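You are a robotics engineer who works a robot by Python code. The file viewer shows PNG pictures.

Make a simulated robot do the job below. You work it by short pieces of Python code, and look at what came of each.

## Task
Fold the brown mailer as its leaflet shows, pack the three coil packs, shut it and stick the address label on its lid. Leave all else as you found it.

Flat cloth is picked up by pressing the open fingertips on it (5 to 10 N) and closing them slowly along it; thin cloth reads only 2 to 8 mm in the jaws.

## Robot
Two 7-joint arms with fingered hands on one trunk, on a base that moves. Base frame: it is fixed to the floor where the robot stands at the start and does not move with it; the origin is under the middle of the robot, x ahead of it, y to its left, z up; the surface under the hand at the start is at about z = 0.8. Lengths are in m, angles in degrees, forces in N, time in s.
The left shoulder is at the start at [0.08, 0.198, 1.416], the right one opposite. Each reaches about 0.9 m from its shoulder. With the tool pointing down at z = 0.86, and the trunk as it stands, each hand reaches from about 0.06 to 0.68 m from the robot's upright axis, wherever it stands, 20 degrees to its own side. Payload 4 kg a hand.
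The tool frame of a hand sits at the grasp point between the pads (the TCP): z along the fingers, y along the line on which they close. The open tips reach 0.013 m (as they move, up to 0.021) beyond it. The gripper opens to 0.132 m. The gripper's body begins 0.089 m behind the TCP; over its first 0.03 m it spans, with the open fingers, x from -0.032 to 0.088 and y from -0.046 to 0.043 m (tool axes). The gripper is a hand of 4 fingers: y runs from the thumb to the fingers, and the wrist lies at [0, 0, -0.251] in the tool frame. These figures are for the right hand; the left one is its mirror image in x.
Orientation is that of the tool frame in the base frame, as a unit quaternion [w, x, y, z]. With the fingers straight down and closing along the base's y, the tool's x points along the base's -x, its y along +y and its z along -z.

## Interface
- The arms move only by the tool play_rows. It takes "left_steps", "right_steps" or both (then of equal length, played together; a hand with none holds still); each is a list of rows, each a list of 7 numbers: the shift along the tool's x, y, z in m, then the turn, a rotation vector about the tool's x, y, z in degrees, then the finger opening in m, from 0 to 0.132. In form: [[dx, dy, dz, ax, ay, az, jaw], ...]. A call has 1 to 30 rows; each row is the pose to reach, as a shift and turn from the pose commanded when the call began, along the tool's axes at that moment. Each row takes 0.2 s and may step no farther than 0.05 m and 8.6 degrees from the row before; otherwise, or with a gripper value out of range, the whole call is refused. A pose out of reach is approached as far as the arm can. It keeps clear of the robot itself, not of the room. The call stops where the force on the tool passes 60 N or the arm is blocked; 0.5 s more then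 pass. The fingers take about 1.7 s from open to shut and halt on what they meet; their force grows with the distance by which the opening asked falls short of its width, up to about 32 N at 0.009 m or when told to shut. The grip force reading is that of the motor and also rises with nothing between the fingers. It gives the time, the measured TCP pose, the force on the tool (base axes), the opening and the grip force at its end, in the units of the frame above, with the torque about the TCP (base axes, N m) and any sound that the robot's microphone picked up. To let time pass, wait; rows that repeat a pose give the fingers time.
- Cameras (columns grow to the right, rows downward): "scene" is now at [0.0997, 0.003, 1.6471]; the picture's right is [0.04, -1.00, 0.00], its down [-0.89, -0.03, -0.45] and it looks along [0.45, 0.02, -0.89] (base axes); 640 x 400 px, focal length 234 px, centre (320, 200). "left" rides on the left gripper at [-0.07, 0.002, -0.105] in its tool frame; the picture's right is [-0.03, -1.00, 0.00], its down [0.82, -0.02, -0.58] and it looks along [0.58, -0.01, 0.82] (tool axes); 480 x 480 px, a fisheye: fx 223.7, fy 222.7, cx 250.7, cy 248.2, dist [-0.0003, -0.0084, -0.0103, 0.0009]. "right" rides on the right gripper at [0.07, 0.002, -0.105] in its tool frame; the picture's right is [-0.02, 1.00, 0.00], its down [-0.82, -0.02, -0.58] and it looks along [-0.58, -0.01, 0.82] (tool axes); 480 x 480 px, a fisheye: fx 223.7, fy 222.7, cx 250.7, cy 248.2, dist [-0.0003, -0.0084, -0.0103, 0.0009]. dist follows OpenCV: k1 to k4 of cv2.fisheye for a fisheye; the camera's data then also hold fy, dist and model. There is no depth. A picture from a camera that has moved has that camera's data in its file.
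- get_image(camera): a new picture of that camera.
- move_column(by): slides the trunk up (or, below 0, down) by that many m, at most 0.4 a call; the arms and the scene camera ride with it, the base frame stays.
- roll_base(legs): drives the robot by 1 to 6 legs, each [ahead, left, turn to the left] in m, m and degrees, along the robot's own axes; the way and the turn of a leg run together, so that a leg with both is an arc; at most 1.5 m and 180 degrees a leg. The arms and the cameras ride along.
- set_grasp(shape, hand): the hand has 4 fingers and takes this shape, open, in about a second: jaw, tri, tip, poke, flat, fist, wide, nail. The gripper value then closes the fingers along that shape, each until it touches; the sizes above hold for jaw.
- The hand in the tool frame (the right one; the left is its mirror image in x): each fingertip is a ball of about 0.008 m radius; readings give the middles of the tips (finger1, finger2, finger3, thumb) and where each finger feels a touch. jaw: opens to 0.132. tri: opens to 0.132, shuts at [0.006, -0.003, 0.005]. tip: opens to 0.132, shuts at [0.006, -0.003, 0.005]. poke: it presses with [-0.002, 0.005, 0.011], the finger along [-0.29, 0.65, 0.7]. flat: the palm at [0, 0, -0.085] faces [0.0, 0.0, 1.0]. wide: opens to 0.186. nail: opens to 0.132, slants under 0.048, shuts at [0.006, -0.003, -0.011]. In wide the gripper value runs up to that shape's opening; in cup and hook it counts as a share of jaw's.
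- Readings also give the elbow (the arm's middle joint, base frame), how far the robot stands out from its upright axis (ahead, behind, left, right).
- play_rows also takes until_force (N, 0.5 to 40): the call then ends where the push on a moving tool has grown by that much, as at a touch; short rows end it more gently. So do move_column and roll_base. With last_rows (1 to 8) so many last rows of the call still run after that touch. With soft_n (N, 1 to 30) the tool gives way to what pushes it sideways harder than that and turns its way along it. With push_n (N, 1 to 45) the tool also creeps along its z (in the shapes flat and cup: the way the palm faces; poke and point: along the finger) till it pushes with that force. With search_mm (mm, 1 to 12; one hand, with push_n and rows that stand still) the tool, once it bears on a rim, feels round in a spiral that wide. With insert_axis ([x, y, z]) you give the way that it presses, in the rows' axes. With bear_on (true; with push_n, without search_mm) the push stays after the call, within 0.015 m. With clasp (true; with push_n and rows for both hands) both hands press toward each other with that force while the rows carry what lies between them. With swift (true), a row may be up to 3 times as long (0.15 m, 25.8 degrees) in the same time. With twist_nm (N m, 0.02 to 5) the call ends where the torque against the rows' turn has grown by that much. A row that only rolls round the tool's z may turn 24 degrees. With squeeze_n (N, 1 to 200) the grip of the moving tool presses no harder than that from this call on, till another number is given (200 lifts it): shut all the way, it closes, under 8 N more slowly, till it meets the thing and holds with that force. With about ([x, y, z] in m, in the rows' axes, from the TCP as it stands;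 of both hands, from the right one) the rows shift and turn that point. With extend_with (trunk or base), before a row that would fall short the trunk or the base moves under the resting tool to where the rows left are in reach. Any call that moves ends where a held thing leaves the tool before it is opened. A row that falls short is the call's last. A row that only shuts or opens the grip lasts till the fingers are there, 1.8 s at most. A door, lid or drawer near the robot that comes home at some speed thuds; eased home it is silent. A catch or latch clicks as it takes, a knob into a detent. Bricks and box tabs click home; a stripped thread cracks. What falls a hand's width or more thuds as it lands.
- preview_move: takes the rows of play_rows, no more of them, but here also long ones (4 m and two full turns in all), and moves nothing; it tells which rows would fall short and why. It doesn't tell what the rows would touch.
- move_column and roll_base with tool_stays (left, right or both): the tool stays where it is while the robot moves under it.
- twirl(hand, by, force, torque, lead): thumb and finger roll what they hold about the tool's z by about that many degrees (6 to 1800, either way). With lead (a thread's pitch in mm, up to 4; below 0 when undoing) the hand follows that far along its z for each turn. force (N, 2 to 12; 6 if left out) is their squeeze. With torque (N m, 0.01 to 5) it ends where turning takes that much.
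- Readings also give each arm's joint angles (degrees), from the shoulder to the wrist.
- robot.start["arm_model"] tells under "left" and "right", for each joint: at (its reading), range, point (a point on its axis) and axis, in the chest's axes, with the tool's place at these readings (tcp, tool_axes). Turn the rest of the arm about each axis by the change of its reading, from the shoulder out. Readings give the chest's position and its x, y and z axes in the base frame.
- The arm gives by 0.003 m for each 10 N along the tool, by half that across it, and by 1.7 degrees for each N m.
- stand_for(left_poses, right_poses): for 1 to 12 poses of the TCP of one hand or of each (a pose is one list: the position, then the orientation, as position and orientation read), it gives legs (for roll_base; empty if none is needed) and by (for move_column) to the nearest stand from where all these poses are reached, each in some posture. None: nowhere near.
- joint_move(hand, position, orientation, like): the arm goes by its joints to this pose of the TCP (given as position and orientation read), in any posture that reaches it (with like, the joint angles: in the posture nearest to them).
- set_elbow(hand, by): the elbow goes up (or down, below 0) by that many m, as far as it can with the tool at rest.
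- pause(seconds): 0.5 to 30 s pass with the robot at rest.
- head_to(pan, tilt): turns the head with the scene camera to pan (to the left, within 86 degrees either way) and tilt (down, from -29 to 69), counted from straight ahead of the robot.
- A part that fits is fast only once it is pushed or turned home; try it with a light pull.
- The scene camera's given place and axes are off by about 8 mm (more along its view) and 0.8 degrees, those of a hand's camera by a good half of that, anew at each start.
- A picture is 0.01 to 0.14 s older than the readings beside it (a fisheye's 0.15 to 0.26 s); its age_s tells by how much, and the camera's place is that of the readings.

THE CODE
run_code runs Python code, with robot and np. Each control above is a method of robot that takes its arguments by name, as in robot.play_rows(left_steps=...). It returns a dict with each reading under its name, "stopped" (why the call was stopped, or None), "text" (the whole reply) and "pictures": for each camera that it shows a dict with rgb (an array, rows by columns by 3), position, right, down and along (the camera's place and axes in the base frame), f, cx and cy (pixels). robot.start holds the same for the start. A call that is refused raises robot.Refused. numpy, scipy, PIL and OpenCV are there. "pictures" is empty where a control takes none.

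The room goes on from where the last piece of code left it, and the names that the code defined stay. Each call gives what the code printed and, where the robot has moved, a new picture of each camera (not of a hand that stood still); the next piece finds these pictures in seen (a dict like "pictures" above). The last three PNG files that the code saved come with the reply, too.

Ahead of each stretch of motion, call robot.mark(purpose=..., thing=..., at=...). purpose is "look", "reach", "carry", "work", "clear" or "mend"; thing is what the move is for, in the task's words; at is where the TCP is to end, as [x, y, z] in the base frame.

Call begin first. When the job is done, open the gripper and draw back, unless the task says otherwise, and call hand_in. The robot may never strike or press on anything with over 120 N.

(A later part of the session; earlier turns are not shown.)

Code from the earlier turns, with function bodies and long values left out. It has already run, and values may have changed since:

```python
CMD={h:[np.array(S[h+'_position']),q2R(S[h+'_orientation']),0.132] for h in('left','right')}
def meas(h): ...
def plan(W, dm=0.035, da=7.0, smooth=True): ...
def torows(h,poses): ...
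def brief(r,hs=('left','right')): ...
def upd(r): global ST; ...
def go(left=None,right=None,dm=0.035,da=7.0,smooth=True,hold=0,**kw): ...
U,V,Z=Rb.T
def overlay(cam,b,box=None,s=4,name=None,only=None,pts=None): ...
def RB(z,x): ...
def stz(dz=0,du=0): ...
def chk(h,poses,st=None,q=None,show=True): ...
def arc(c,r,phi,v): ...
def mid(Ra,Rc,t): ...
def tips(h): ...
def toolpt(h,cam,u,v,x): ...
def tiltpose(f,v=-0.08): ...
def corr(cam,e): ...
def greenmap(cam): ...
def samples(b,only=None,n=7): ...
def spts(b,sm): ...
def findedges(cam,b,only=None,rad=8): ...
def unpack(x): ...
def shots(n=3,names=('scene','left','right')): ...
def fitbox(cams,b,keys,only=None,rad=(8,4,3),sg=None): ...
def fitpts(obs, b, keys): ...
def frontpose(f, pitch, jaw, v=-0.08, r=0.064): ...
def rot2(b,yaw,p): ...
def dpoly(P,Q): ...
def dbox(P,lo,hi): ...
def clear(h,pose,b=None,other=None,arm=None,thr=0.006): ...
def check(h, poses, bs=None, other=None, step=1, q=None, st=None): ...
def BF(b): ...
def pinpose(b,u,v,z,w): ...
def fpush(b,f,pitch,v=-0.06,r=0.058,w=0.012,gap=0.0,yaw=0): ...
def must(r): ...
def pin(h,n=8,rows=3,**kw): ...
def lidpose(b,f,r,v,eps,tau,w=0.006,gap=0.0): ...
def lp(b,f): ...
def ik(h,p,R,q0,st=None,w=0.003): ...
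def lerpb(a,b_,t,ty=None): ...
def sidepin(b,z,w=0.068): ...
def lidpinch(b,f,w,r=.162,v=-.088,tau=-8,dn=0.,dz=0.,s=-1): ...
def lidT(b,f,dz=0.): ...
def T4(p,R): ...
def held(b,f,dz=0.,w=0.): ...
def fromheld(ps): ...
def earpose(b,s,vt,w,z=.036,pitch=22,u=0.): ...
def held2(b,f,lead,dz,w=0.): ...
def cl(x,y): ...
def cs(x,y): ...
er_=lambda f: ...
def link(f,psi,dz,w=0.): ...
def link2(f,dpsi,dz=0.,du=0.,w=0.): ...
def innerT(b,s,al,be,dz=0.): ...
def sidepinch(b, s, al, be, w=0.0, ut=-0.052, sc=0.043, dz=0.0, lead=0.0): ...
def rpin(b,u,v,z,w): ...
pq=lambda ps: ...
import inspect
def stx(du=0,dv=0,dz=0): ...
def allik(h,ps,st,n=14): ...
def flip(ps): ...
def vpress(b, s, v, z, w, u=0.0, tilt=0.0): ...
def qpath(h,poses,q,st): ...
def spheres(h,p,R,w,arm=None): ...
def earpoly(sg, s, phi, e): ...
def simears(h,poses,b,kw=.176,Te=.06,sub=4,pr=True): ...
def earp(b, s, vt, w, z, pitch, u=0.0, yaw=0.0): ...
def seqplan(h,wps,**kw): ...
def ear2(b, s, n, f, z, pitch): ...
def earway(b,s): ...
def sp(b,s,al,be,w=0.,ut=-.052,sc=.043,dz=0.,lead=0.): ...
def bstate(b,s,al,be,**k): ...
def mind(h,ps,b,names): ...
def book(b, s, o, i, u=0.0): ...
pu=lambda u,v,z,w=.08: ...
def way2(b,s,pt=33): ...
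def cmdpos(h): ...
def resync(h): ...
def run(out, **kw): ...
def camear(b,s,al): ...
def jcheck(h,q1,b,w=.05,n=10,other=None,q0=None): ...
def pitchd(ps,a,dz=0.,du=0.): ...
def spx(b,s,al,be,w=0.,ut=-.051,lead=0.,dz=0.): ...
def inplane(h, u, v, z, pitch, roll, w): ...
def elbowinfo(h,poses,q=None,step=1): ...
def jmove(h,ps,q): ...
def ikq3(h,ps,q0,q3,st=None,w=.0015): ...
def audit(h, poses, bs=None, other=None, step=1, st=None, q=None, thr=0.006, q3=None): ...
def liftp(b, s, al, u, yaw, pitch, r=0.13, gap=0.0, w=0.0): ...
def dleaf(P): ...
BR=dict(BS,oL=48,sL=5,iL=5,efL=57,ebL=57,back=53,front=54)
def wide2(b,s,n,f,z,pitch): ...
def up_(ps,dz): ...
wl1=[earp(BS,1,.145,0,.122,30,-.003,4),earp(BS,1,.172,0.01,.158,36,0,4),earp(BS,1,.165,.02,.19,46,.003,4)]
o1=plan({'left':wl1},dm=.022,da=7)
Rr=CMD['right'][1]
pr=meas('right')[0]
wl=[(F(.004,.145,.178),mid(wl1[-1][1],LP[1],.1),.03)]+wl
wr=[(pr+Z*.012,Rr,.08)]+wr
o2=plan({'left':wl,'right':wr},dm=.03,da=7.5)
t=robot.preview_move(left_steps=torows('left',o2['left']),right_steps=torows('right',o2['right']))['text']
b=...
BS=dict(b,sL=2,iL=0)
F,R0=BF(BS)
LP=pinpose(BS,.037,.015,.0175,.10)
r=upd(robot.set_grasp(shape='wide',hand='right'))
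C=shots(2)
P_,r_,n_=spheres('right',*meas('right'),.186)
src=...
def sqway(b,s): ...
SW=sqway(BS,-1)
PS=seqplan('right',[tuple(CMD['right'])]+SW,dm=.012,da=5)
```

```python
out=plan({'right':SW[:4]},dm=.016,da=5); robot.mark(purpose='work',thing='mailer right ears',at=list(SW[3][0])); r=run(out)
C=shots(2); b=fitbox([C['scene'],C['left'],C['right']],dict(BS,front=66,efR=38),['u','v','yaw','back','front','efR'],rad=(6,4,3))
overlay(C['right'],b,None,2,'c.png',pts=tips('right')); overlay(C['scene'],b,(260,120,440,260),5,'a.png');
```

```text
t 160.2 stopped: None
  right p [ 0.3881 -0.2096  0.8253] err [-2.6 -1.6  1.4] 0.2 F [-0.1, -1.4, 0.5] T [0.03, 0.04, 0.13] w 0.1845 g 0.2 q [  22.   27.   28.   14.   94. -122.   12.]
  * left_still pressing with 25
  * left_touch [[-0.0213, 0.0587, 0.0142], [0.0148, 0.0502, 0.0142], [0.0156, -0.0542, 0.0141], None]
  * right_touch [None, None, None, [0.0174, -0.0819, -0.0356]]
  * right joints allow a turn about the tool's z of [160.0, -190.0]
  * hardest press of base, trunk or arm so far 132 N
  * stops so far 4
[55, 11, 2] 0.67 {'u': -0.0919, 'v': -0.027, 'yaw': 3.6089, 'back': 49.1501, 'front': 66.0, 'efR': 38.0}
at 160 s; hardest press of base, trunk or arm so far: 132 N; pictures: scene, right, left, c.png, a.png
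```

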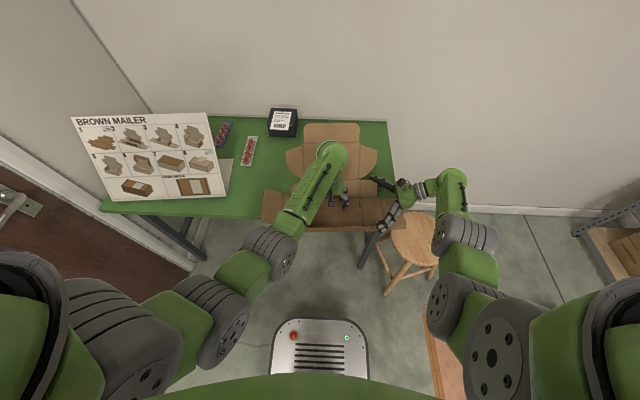

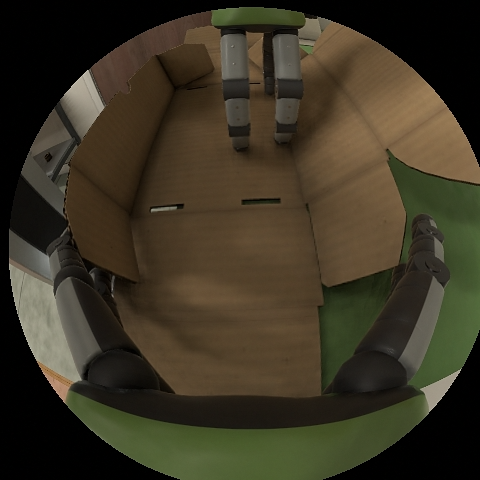

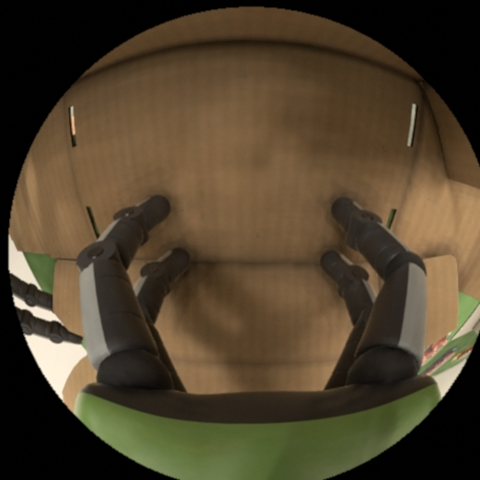

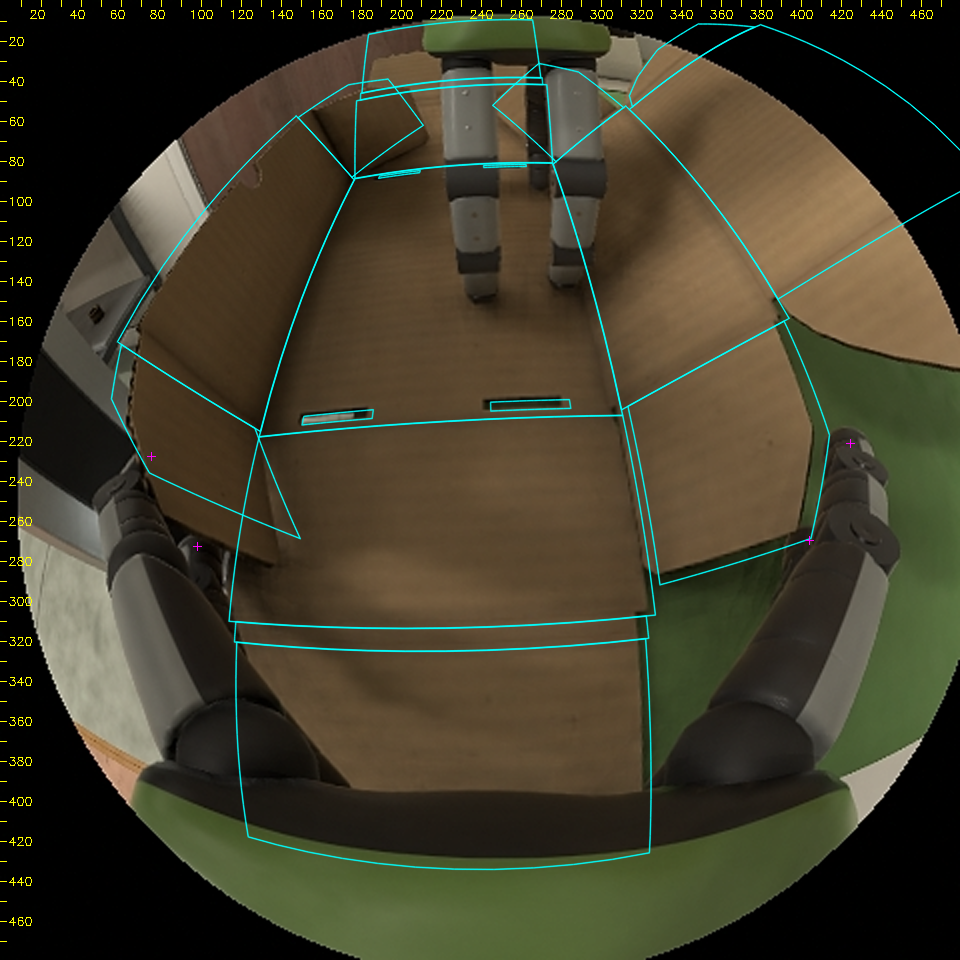

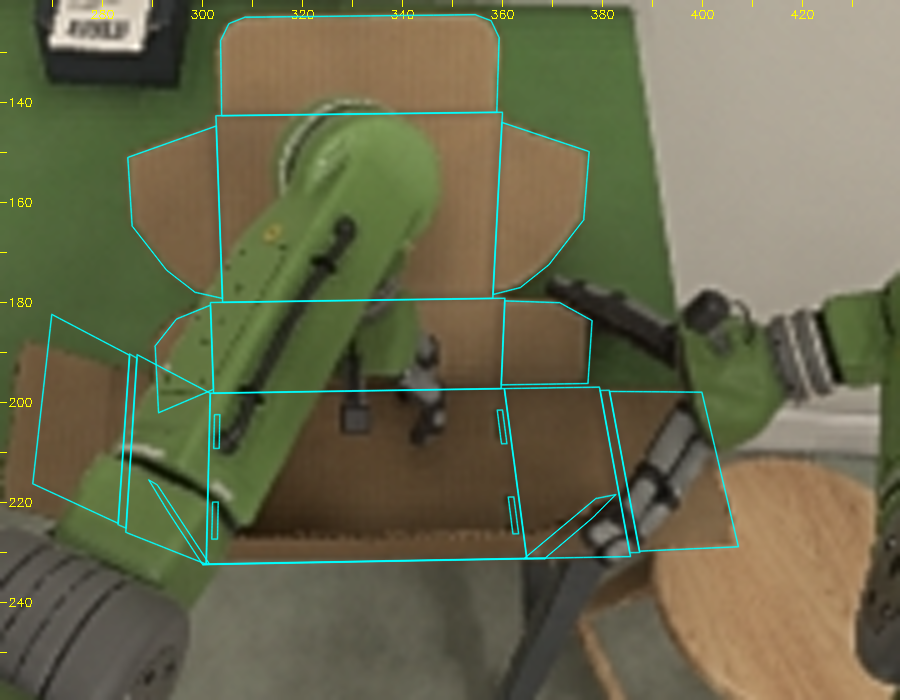

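```python
out=plan({'right':[wide2(BS,-1,(-.088,.14),(.114,.14),.046,30),wide2(BS,-1,(-.101,.127),(.101,.127),.046,28)]},dm=.01,da=5); out['right']+=[out['right'][-1]]*2
r=run(out)
C=shots(2); b=fitbox([C['scene'],C['left'],C['right']],dict(BS,front=70,efR=35,back=70,ebR=25,oL=33),['u','v','yaw','back','lid','front','efR','ebR','oL'],rad=(8,5,3))
overlay(C['right'],b,None,2,'c.png',pts=tips('right')); overlay(C['scene'],b,(250,110,440,260),5,'a.png');
```

```text
t 161.9 stopped: None
  right p [ 0.3564 -0.1959  0.825 ] err [-1.2 -0.5  1. ] 1.1 F [1.1, -3.9, 2.1] T [0.11, 0.17, 0.05] w 0.1827 g 0.0 q [  22.   16.   39.   16.   99. -125.   15.]
  * left_mean force [-1.47, -1.31, 24.0]
  * left_still pressing with 25
  * left_touch [[-0.0224, 0.0585, 0.0129], [0.0142, 0.06, 0.0139], [0.0147, -0.054, 0.0129], None]
  * right_mean force [6.48, -9.0, 9.03]
  * right_touch [[0.0193, 0.0678, -0.0459], None, None, [0.0167, -0.0684, -0.0469]]
  * right joints allow a turn about the tool's z of [160.0, -200.0]
  * hardest press of base, trunk or arm so far 132 N
  * stops so far 4
[68, 6, 0] 0.33 {'u': -0.0904, 'v': -0.0254, 'yaw': 3.1501, 'back': 73.7605, 'lid': 4.9749, 'front': 70.0, 'efR': 35.0, 'ebR': 28.7715, 'oL': 28.3687}
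at 162 s; hardest press of base, trunk or arm so far: 132 N; pictures: scene, right, left, c.png, a.png
```

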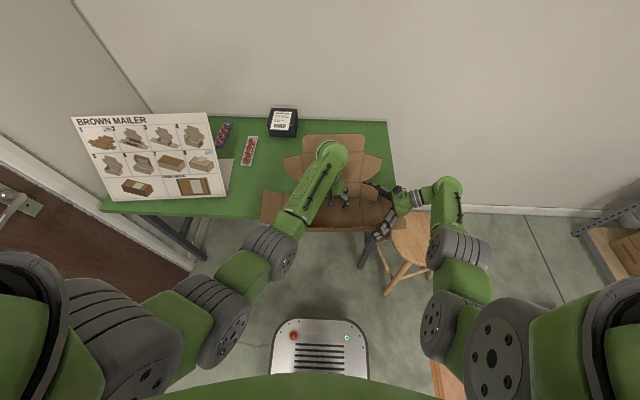

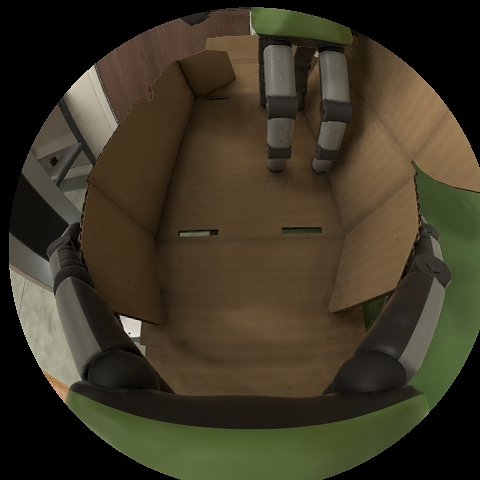

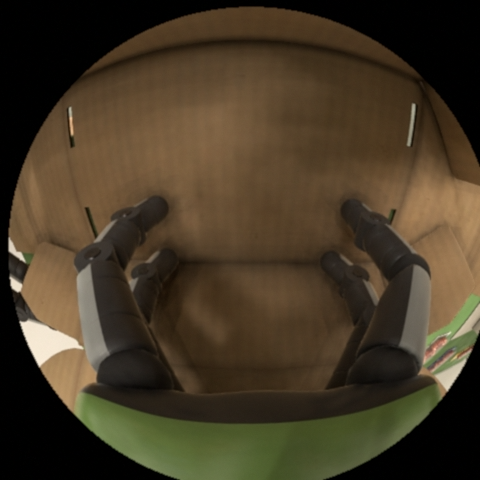

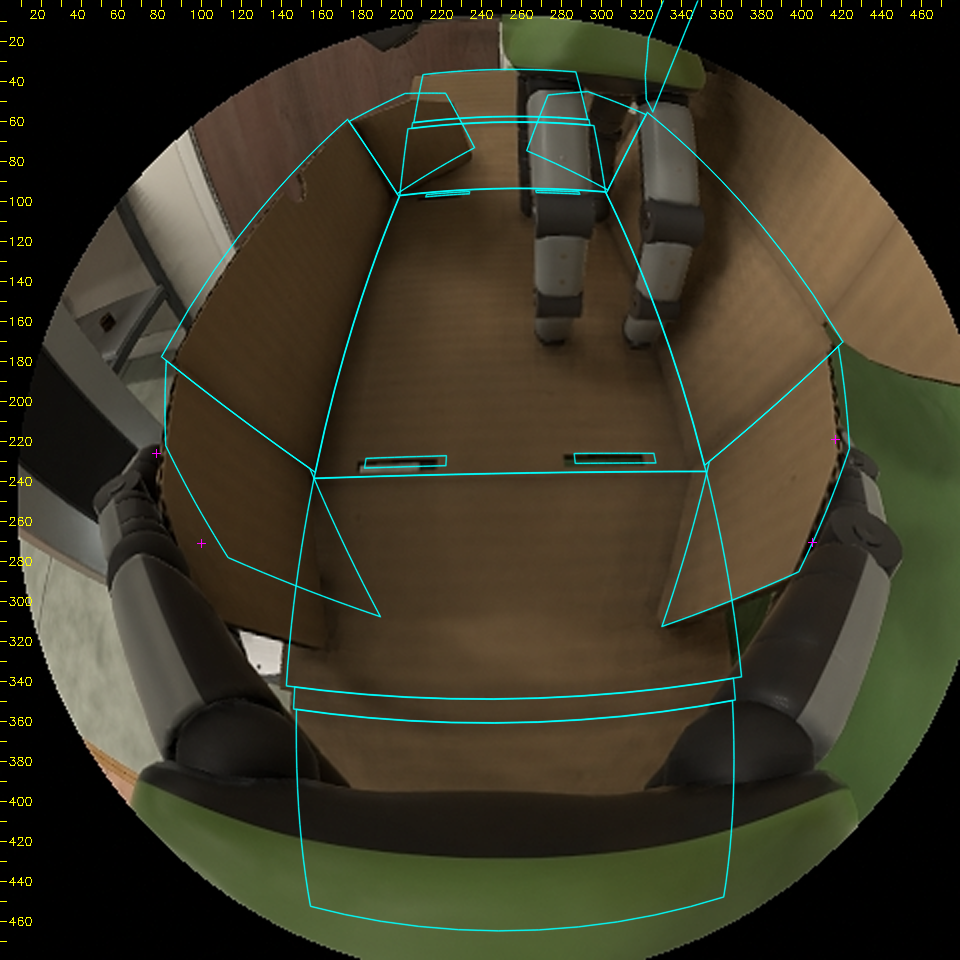

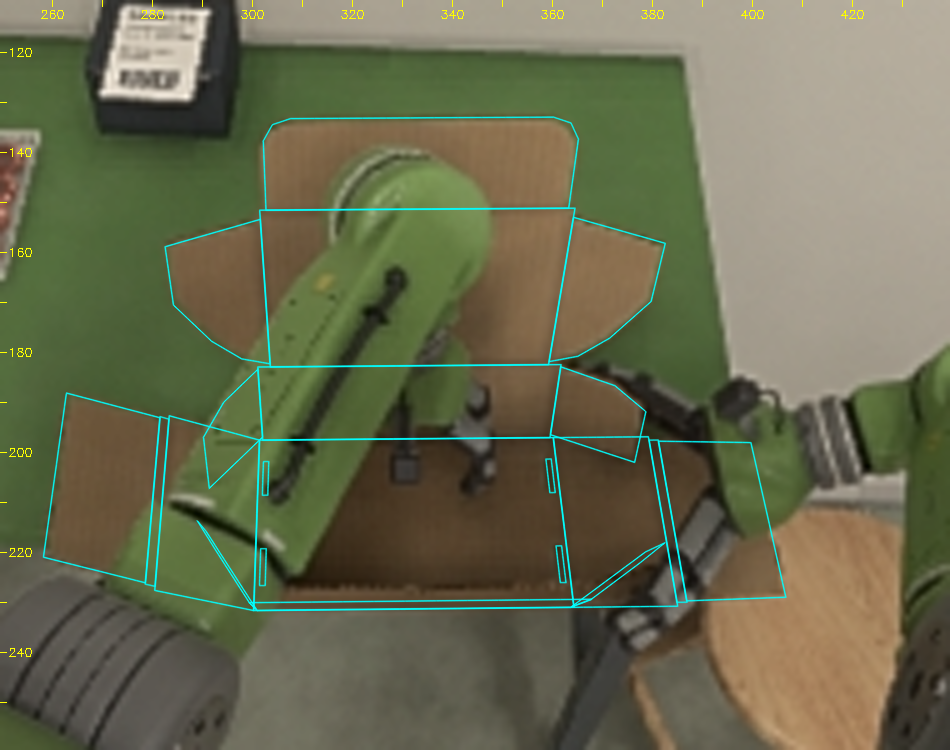

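```python
CMD['left'][0]=cmdpos('left'); pl=meas('left')[0]; Rl=CMD['left'][1]
robot.mark(purpose='clear',thing='mailer base',at=list(pl+Z*.09))
o=plan({'left':[(pl+Z*.004,Rl,.1)]},dm=.005); o2=seqplan('left',[o['left'][-1],(pl+Z*.04-U*.012,Rl,.09),(pl+Z*.095-U*.03+V*.015,Rl,.07)],dm=.025)[1:]
r=run({'left':o['left']+o2}); brief(r,['right'])
C=shots(3); b=fitbox([C['scene'],C['left'],C['right']],dict(b,front=78,efR=18,ebR=25),['u','v','yaw','back','lid','front','efR','ebR','oL','efL','ebL'],rad=(8,5,3))
overlay(C['right'],b,None,2,'c.png',pts=tips('right')); overlay(C['scene'],b,(250,110,440,260),5,'a.png'); overlay(C['left'],b,None,2,'b.png')
```

```text
t 164.4 stopped: None
  left p [ 0.3258 -0.0469  0.9145] err [-0.1 -0.6  2.9] 0.3 F [0.9, -0.4, 0.4] T [0.01, 0.04, -0.01] w 0.078 g 0.1 q [ -24.    9.   48.   56.   60. -148.   -3.]
  * right_touch [[0.0158, 0.064, -0.0502], None, None, [0.017, -0.068, -0.0478]]
  * left joints allow a turn about the tool's z of [180.0, -190.0]
  * hardest press of base, trunk or arm so far 132 N
  * stops so far 4
t 164.4 stopped: None
  right p [ 0.357  -0.1936  0.8261] err [-0.6  1.8  2.1] 0.3 F [0.3, -1.4, 2.7] T [-0.04, 0.04, -0.01] w 0.1856 g 0.1 q [  21.   17.   39.   14.   98. -125.   14.]
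  * right_touch [[0.0158, 0.064, -0.0502], None, None, [0.017, -0.068, -0.0478]]
  * left joints allow a turn about the tool's z of [180.0, -190.0]
  * hardest press of base, trunk or arm so far 132 N
  * stops so far 4
[64, 9, 1] 0.51 {'u': -0.0935, 'v': -0.0248, 'yaw': 3.0301, 'back': 69.2252, 'lid': 9.619, 'front': 78.0, 'efR': 18.0, 'ebR': 25.0, 'oL': 27.0799, 'efL': 57.0, 'ebL': 57.0}
at 165 s; hardest press of base, trunk or arm so far: 132 N; pictures: scene, left, c.png, a.png, b.png
```

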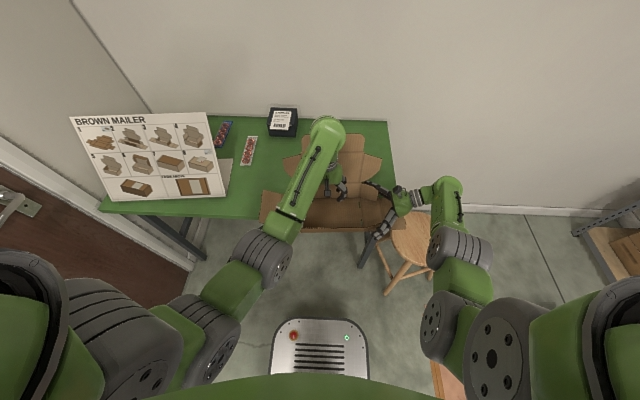

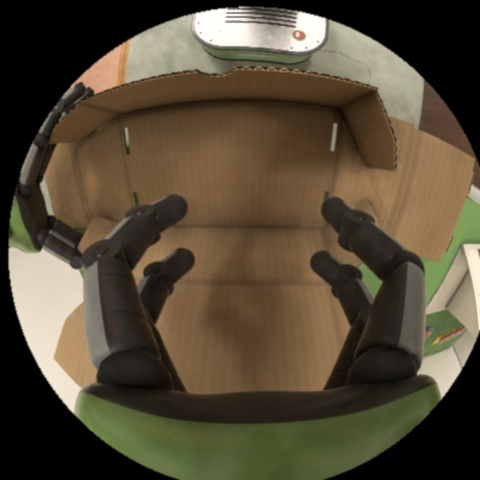

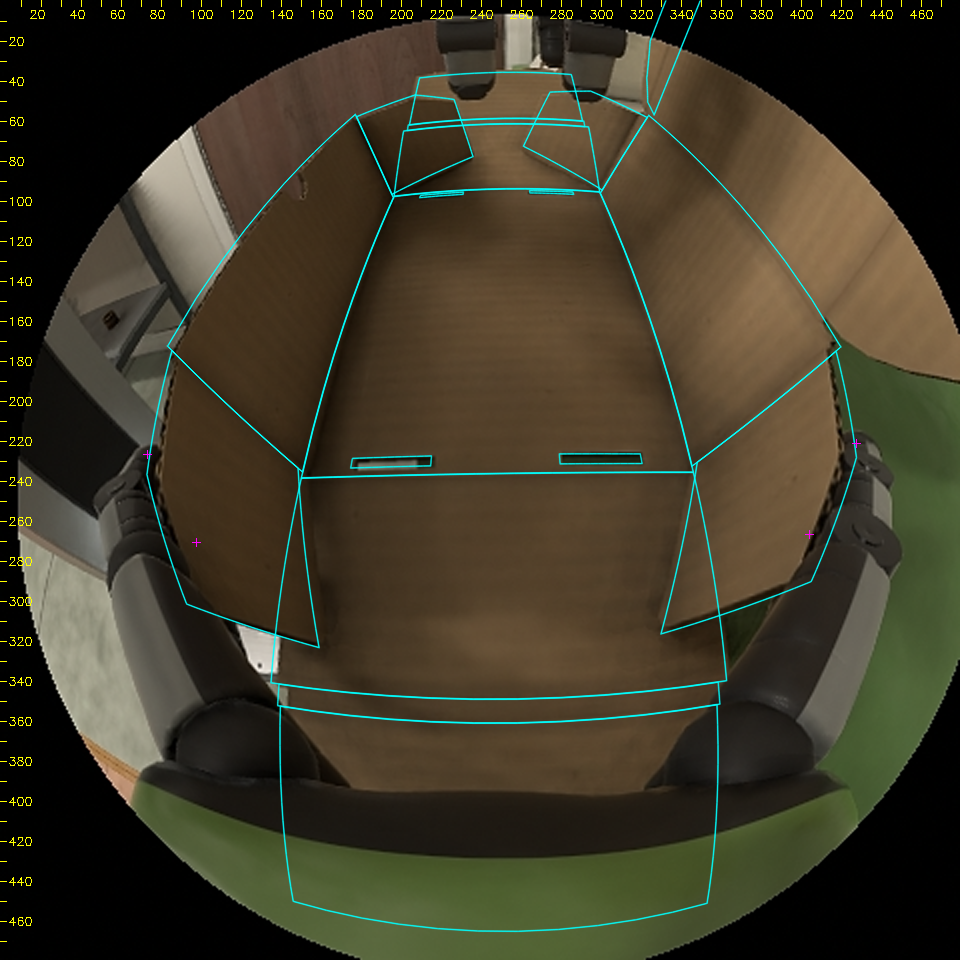

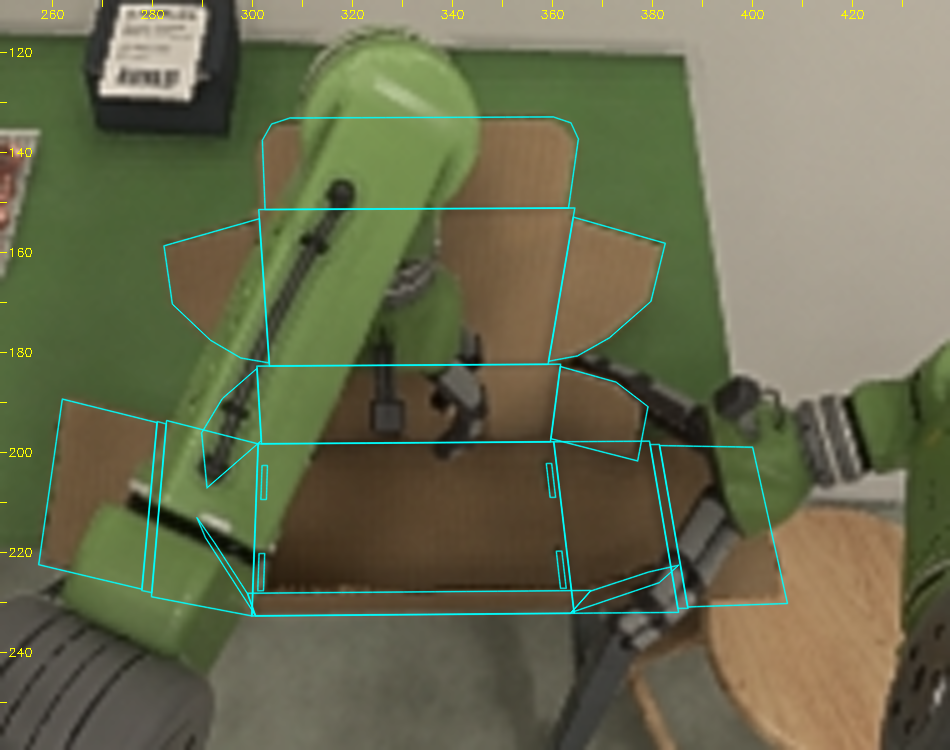

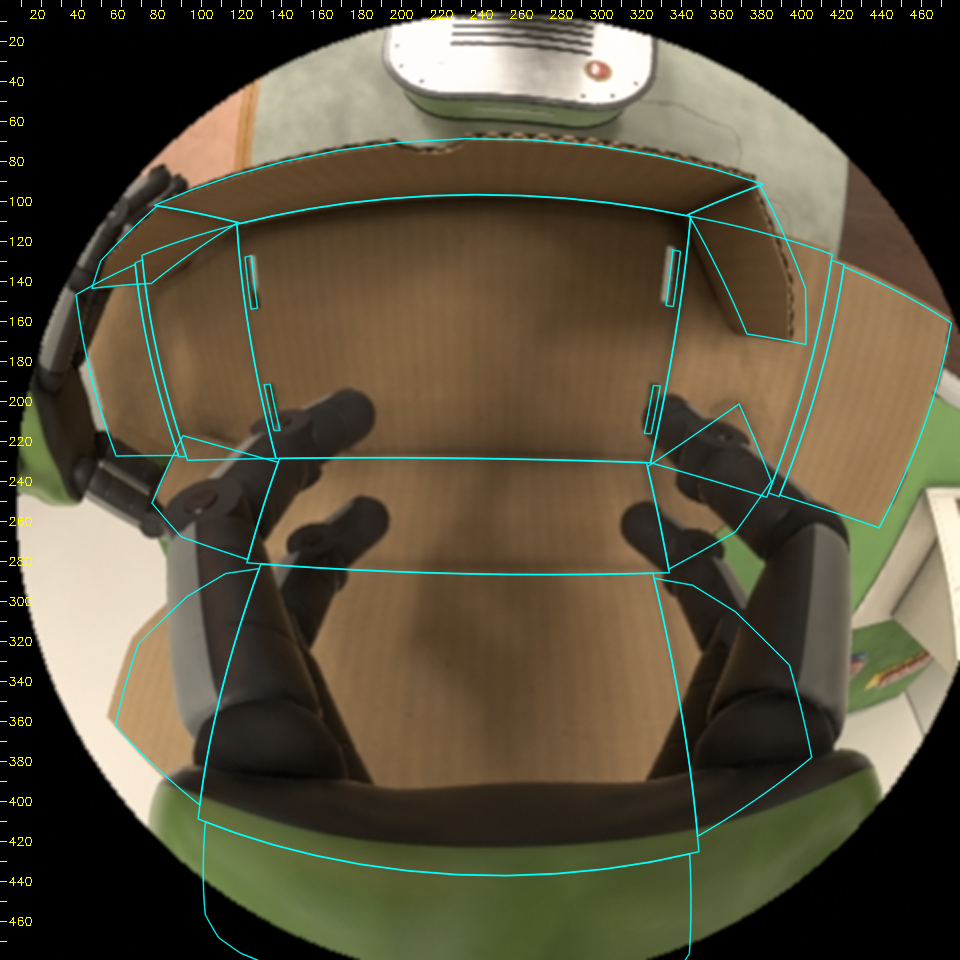

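```python
BS=dict(b,back=71,lid=7.5,front=77,efL=61,ebL=61,v=-.026)
def flapg(b,s,al,r,w,pitch,n=0.,u=0.):
    a=np.radians(al); return vpress(b,s,.1115+r*np.cos(a)+n*np.sin(a),.002+r*np.sin(a)-n*np.cos(a),w,u,90-pitch)
resync('left'); p,R=CMD['left'][:2]
wp=[vpress(BS,1,.14,.125,.055,0,22),vpress(BS,1,.245,.125,.045,0,46),flapg(BS,1,27,.178,.04,36,-.003),flapg(BS,1,27,.13,.034,34),flapg(BS,1,27,.085,.022,36)]
out=plan({'left':wp},dm=.026,da=7); print(len(out['left'])); audit('left',out['left'],BS,step=3,thr=.008)
LA=[(27,.066,.012,37),(29,.066,0,38),(45,.066,0,50),(65,.066,0,66),(88,.066,0,82)]
ps=[flapg(BS,1,*a) for a in LA]; audit('left',ps,[dict(camear(BS,1,a[0]),oL=a[0]) for a in LA],q=np.array([30,0,45,30,90,-120,-60.]))
print(robot.preview_move(left_steps=torows('left',out['left']+ps))['text'][:300])
```

```text
14
0 l [-0.087  0.029  0.118]  [ -19   -4   70   42   55 -135  -16] []
3 l [-0.1    0.104  0.129]  [  -1  -13   70   55   75 -141  -24] []
6 l [-0.105  0.187  0.129]  [  19  -11   70   46   96 -144  -36] []
9 l [-0.108  0.245  0.097]  [  31    1   70   12   99 -137  -61] []
12 l [-0.105  0.188  0.055]  [  25    0   70    5   92 -122  -74] []
13 l [-0.104  0.165  0.044]  [  22   -3   70    8   90 -118  -74] []
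lowest q2 -14
0 l [-0.103  0.148  0.035]  [  20   -5   70    9   88 -115  -75] ['oL/tip 4', 'sL/tip 5']
1 l [-0.103  0.147  0.037]  [  19   -6   70   12   88 -115  -73] ['oL/tip -2', 'sL/tip -0', 'iL/dist 3']
2 l [-0.102  0.135  0.052]  [  13  -14   70   33   80 -119  -58] ['oL/tip -2', 'sL/tip 0', 'iL/dist 4']
3 l [-0.101  0.115  0.066]  [   2  -16   70   46   67 -123  -43] ['efL/dist 2', 'ebL/dist 1', 'oL/tip -2', 'sL/tip 1', 'iL/dist 5']
4 l [-0.1    0.088  0.073]  [ -10  -13   70   46   53 -127  -30] ['efL/tip -5', 'ebL/tip -2', 'oL/tip -2', 'sL/tip 0', 'iL/dist 3']
lowest q2 -16
every row is in reach
left fingertips at the last pose, as now bent (base frame): [[0.284, -0.015, 0.874], [0.318, -0.006, 0.874], [0.294, 0.078, 0.861], [0.258, 0.068, 0.861]]
at 165 s; hardest press of base, trunk or arm so far: 132 N; pictures: scene
```

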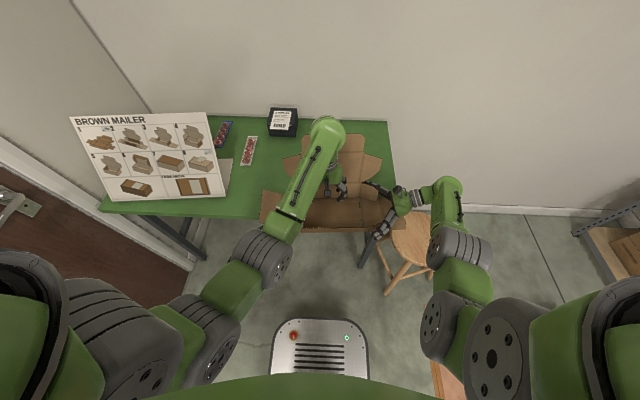

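```python
robot.mark(purpose='reach',thing='mailer left side wall',at=list(wp[-1][0])); r=run(out)
C=shots(3); b=fitbox([C['scene'],C['left'],C['right']],BS,['u','v','yaw','oL'],rad=(5,3))
overlay(C['scene'],b,(220,110,440,260),4,'a.png'); overlay(C['left'],b,None,2,'b.png',pts=tips('left'))
```

```text
t 167.9 stopped: None
  left p [0.2684 0.1062 0.8433] err [ 2.1 -0.1 -0.2] 0.1 F [0.8, 0.3, -0.5] T [0.06, -0.02, 0.0] w 0.0196 g 0.1 q [  22.    1.   38.   50.  101. -132.  -54.]
  * right_touch [[0.0158, 0.064, -0.0499], None, None, [0.0165, -0.0672, -0.0478]]
  * left joints allow a turn about the tool's z of [120.0, -250.0]
  * hardest press of base, trunk or arm so far 132 N
  * stops so far 4
[61, 10, 1] 0.46 {'u': -0.0937, 'v': -0.0214, 'yaw': 2.9706, 'oL': 31.2818}
at 168 s; hardest press of base, trunk or arm so far: 132 N; pictures: scene, left, a.png, b.png
```

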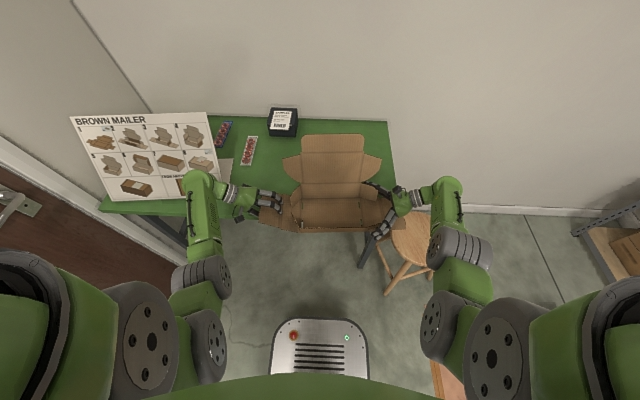

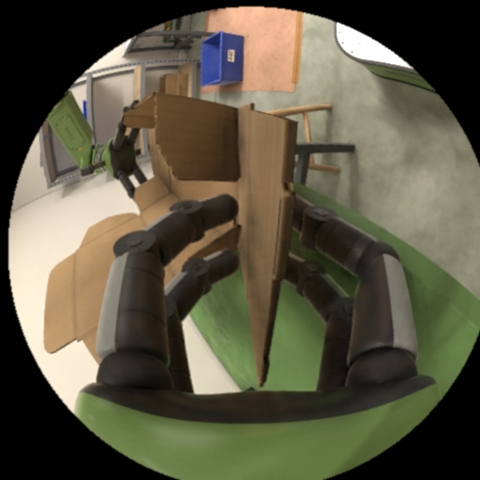

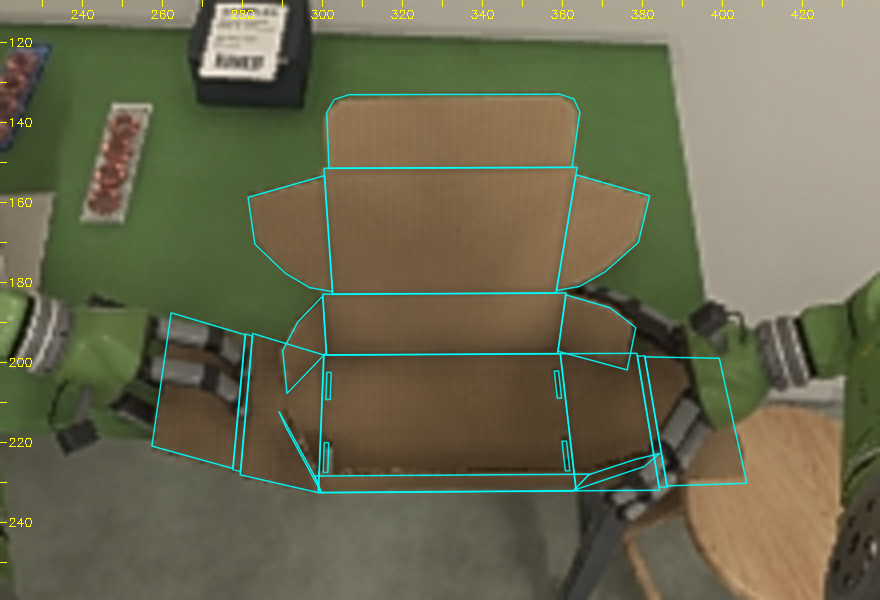

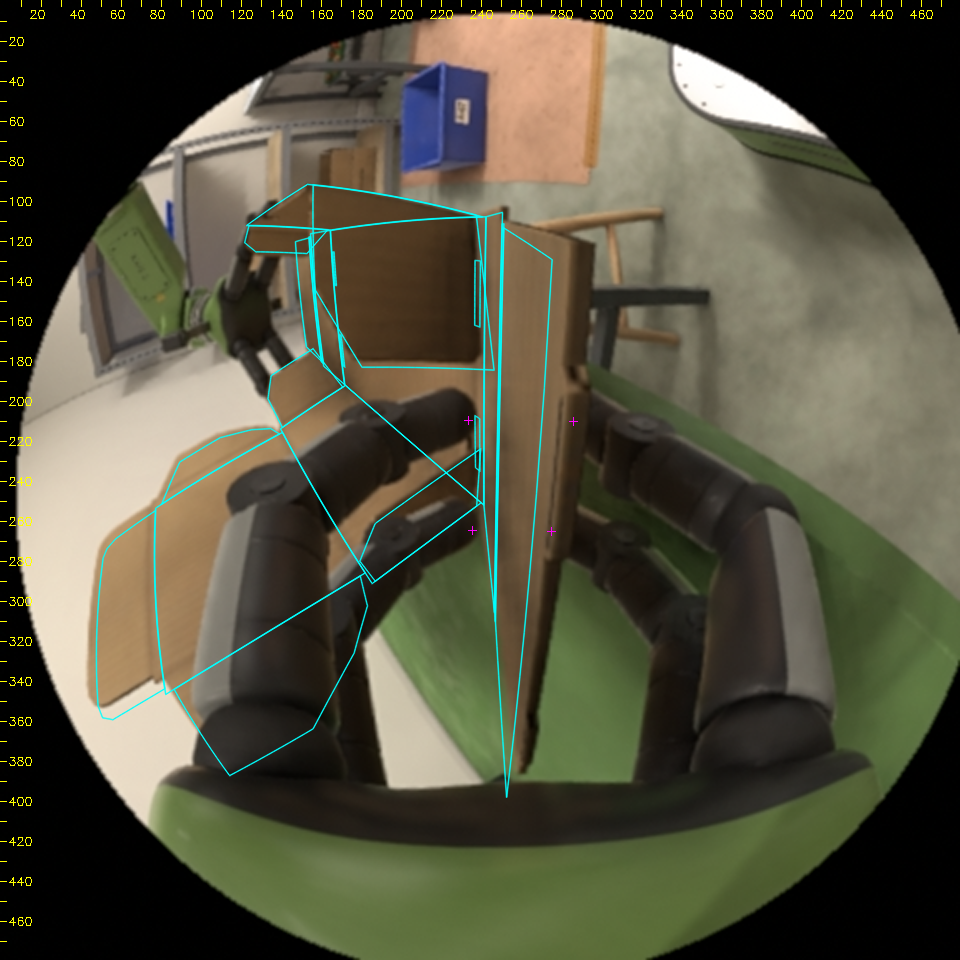

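```python
obs=[(C['left'],'iL',1,291,120),(C['left'],'iL',2,262,385),(C['left'],'oL',1,252,104),(C['left'],'front',2,157,93),(C['left'],'efL',1,238,180),(C['left'],'efL',2,177,179),(C['left'],'dL',4,85,341),(C['scene'],'iR',1,406,230),(C['scene'],'iR',2,399.5,199),(C['scene'],'dR',4,382,158.5)]
b=fitpts(obs,BS,['u','v','yaw','oL','iL','front','efL','back']); F,R0=BF(b); print(((tips('left')-F(0,0,0))@R0).round(3))
overlay(C['left'],b,(100,60,380,400),3,'b.png',pts=tips('left'));
```

```text
[-0.1  0.1  0.1 -2.3 -0.2  1.3 -7.6  1.   0.6 -0.1 -2.3 -1.4 -8.2 11.   3.1 -1.5  2.  -1.5  5.5  9.7] {'u': -0.0909, 'v': -0.0322, 'yaw': 3.8443, 'oL': 25.0546, 'iL': 3.8282, 'front': 76.6459, 'efL': 59.5224, 'back': 87.4326}
[[-0.016  0.187  0.051]
 [ 0.02   0.188  0.051]
 [ 0.021  0.202  0.031]
 [-0.016  0.203  0.028]]
at 168 s; hardest press of base, trunk or arm so far: 132 N; pictures: b.png
```

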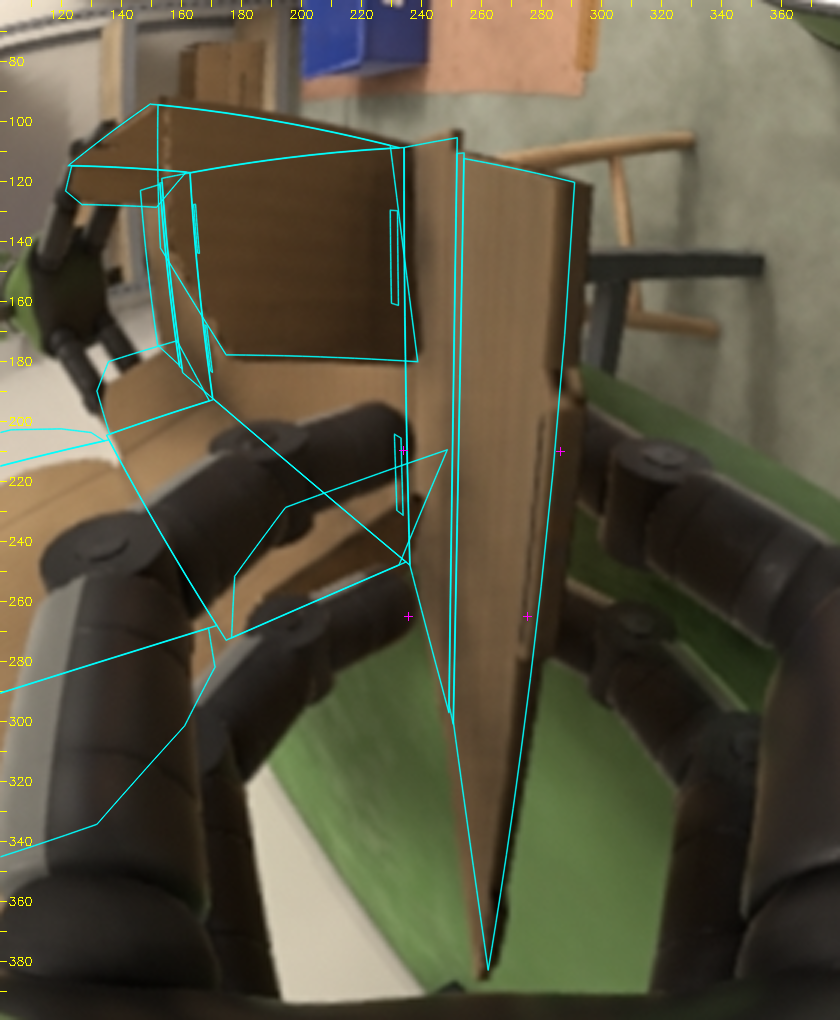

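```python
b=fitpts(obs[:6]+obs[7:9],BS,['u','v','yaw','oL','iL','front','efL']); F,R0=BF(b); print(((tips('left')-F(0,0,0))@R0).round(3))
b2=fitbox([C['scene'],C['right']],dict(BS,oL=b['oL']),['u','v','yaw'],rad=(4,3))
```

```text
[ 0.5 -0.  -1.4  1.6  0.1  0.1 -6.6 -0.8  1.4  0.8 -1.8 -0.2  2.3 -0.6  1.5 -0.7] {'u': -0.0928, 'v': -0.0292, 'yaw': 3.4734, 'oL': 26.6395, 'iL': 2.5533, 'front': 76.7519, 'efL': 61.4553}
[[-0.015  0.184  0.051]
 [ 0.021  0.185  0.051]
 [ 0.021  0.199  0.031]
 [-0.016  0.2    0.028]]
[60, 1] 0.36 {'u': -0.0933, 'v': -0.0207, 'yaw': 2.7624}
at 168 s; hardest press of base, trunk or arm so far: 132 N; pictures: none, as the robot has not moved
```

```python
BS=dict(b,v=-.028,u=-.093,yaw=3.3)
robot.mark(purpose='work',thing='mailer left side wall',at=list(flapg(BS,1,75,.066,0,72)[0]))
out=plan({'left':[flapg(BS,1,27,.067,.014,37),flapg(BS,1,28,.066,0,37)]},dm=.012); out['left']+=[out['left'][-1]]; r=must(run(out,squeeze_n=16))
out=plan({'left':[flapg(BS,1,38,.066,0,45),flapg(BS,1,50,.066,0,54)]},dm=.006,da=4); out['left']+=[out['left'][-1]]*2; r=run(out); brief(r,['right'])
C=shots(2); bb=dict(camear(BS,1,50),oL=50)
overlay(C['scene'],bb,(220,110,440,260),4,'a.png'); overlay(C['left'],bb,None,2,'b.png',pts=tips('left')); overlay(C['right'],bb,None,2,'c.png')
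```

```text
t 169.9 stopped: None
  left p [0.273  0.0874 0.8342] err [ 1.5 -0.  -1.8] 0.6 F [-0.4, 0.7, -0.5] T [-0.05, -0.06, -0.06] w 0.0 g 15.5 q [  20.    0.   37.   52.   98. -128.  -55.]
  * left_touch [[-0.018, 0.0021, 0.0052], [0.0176, 0.0029, 0.006], [0.018, -0.0021, 0.0043], [-0.0176, -0.0021, 0.004]]
  * right_touch [[0.019, 0.0669, -0.0481], None, None, [0.0176, -0.0679, -0.0484]]
  * left joints allow a turn about the tool's z of [120.0, -250.0]
  * hardest press of base, trunk or arm so far 132 N
  * stops so far 4
t 171.8 stopped: None
  left p [0.2769 0.071  0.8563] err [ 0.5 -0.2 -0.3] 0.3 F [-0.5, 1.4, -0.4] T [0.02, 0.03, -0.03] w 0.0 g 15.7 q [  10.   -7.   47.   62.   84. -130.  -42.]
  * left_mean force [-0.6, 0.85, -0.04]
  * left_touch [[-0.0183, 0.0024, 0.0054], [0.0181, 0.001, 0.0051], [0.0179, -0.0017, 0.0044], [-0.0183, -0.0012, 0.0048]]
  * right_mean force [0.27, -0.81, 1.74]
  * right_touch [[0.019, 0.0661, -0.0475], None, None, [0.0177, -0.0679, -0.0474]]
  * left joints allow a turn about the tool's z of [140.0, -240.0]
  * hardest press of base, trunk or arm so far 132 N
  * stops so far 4
t 171.8 stopped: None
  right p [ 0.3579 -0.1951  0.8247] err [0.3 0.3 0.7] 0.3 F [1.0, -0.3, 0.7] T [-0.03, 0.05, 0.01] w 0.1842 g 0.1 q [  21.   17.   39.   14.   98. -125.   14.]
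  * left_mean force [-0.6, 0.85, -0.04]
  * left_touch [[-0.0183, 0.0024, 0.0054], [0.0181, 0.001, 0.0051], [0.0179, -0.0017, 0.0044], [-0.0183, -0.0012, 0.0048]]
  * right_mean force [0.27, -0.81, 1.74]
  * right_touch [[0.019, 0.0661, -0.0475], None, None, [0.0177, -0.0679, -0.0474]]
  * left joints allow a turn about the tool's z of [140.0, -240.0]
  * hardest press of base, trunk or arm so far 132 N
  * stops so far 4
at 172 s; hardest press of base, trunk or arm so far: 132 N; pictures: scene, left, a.png, b.png, c.png
```

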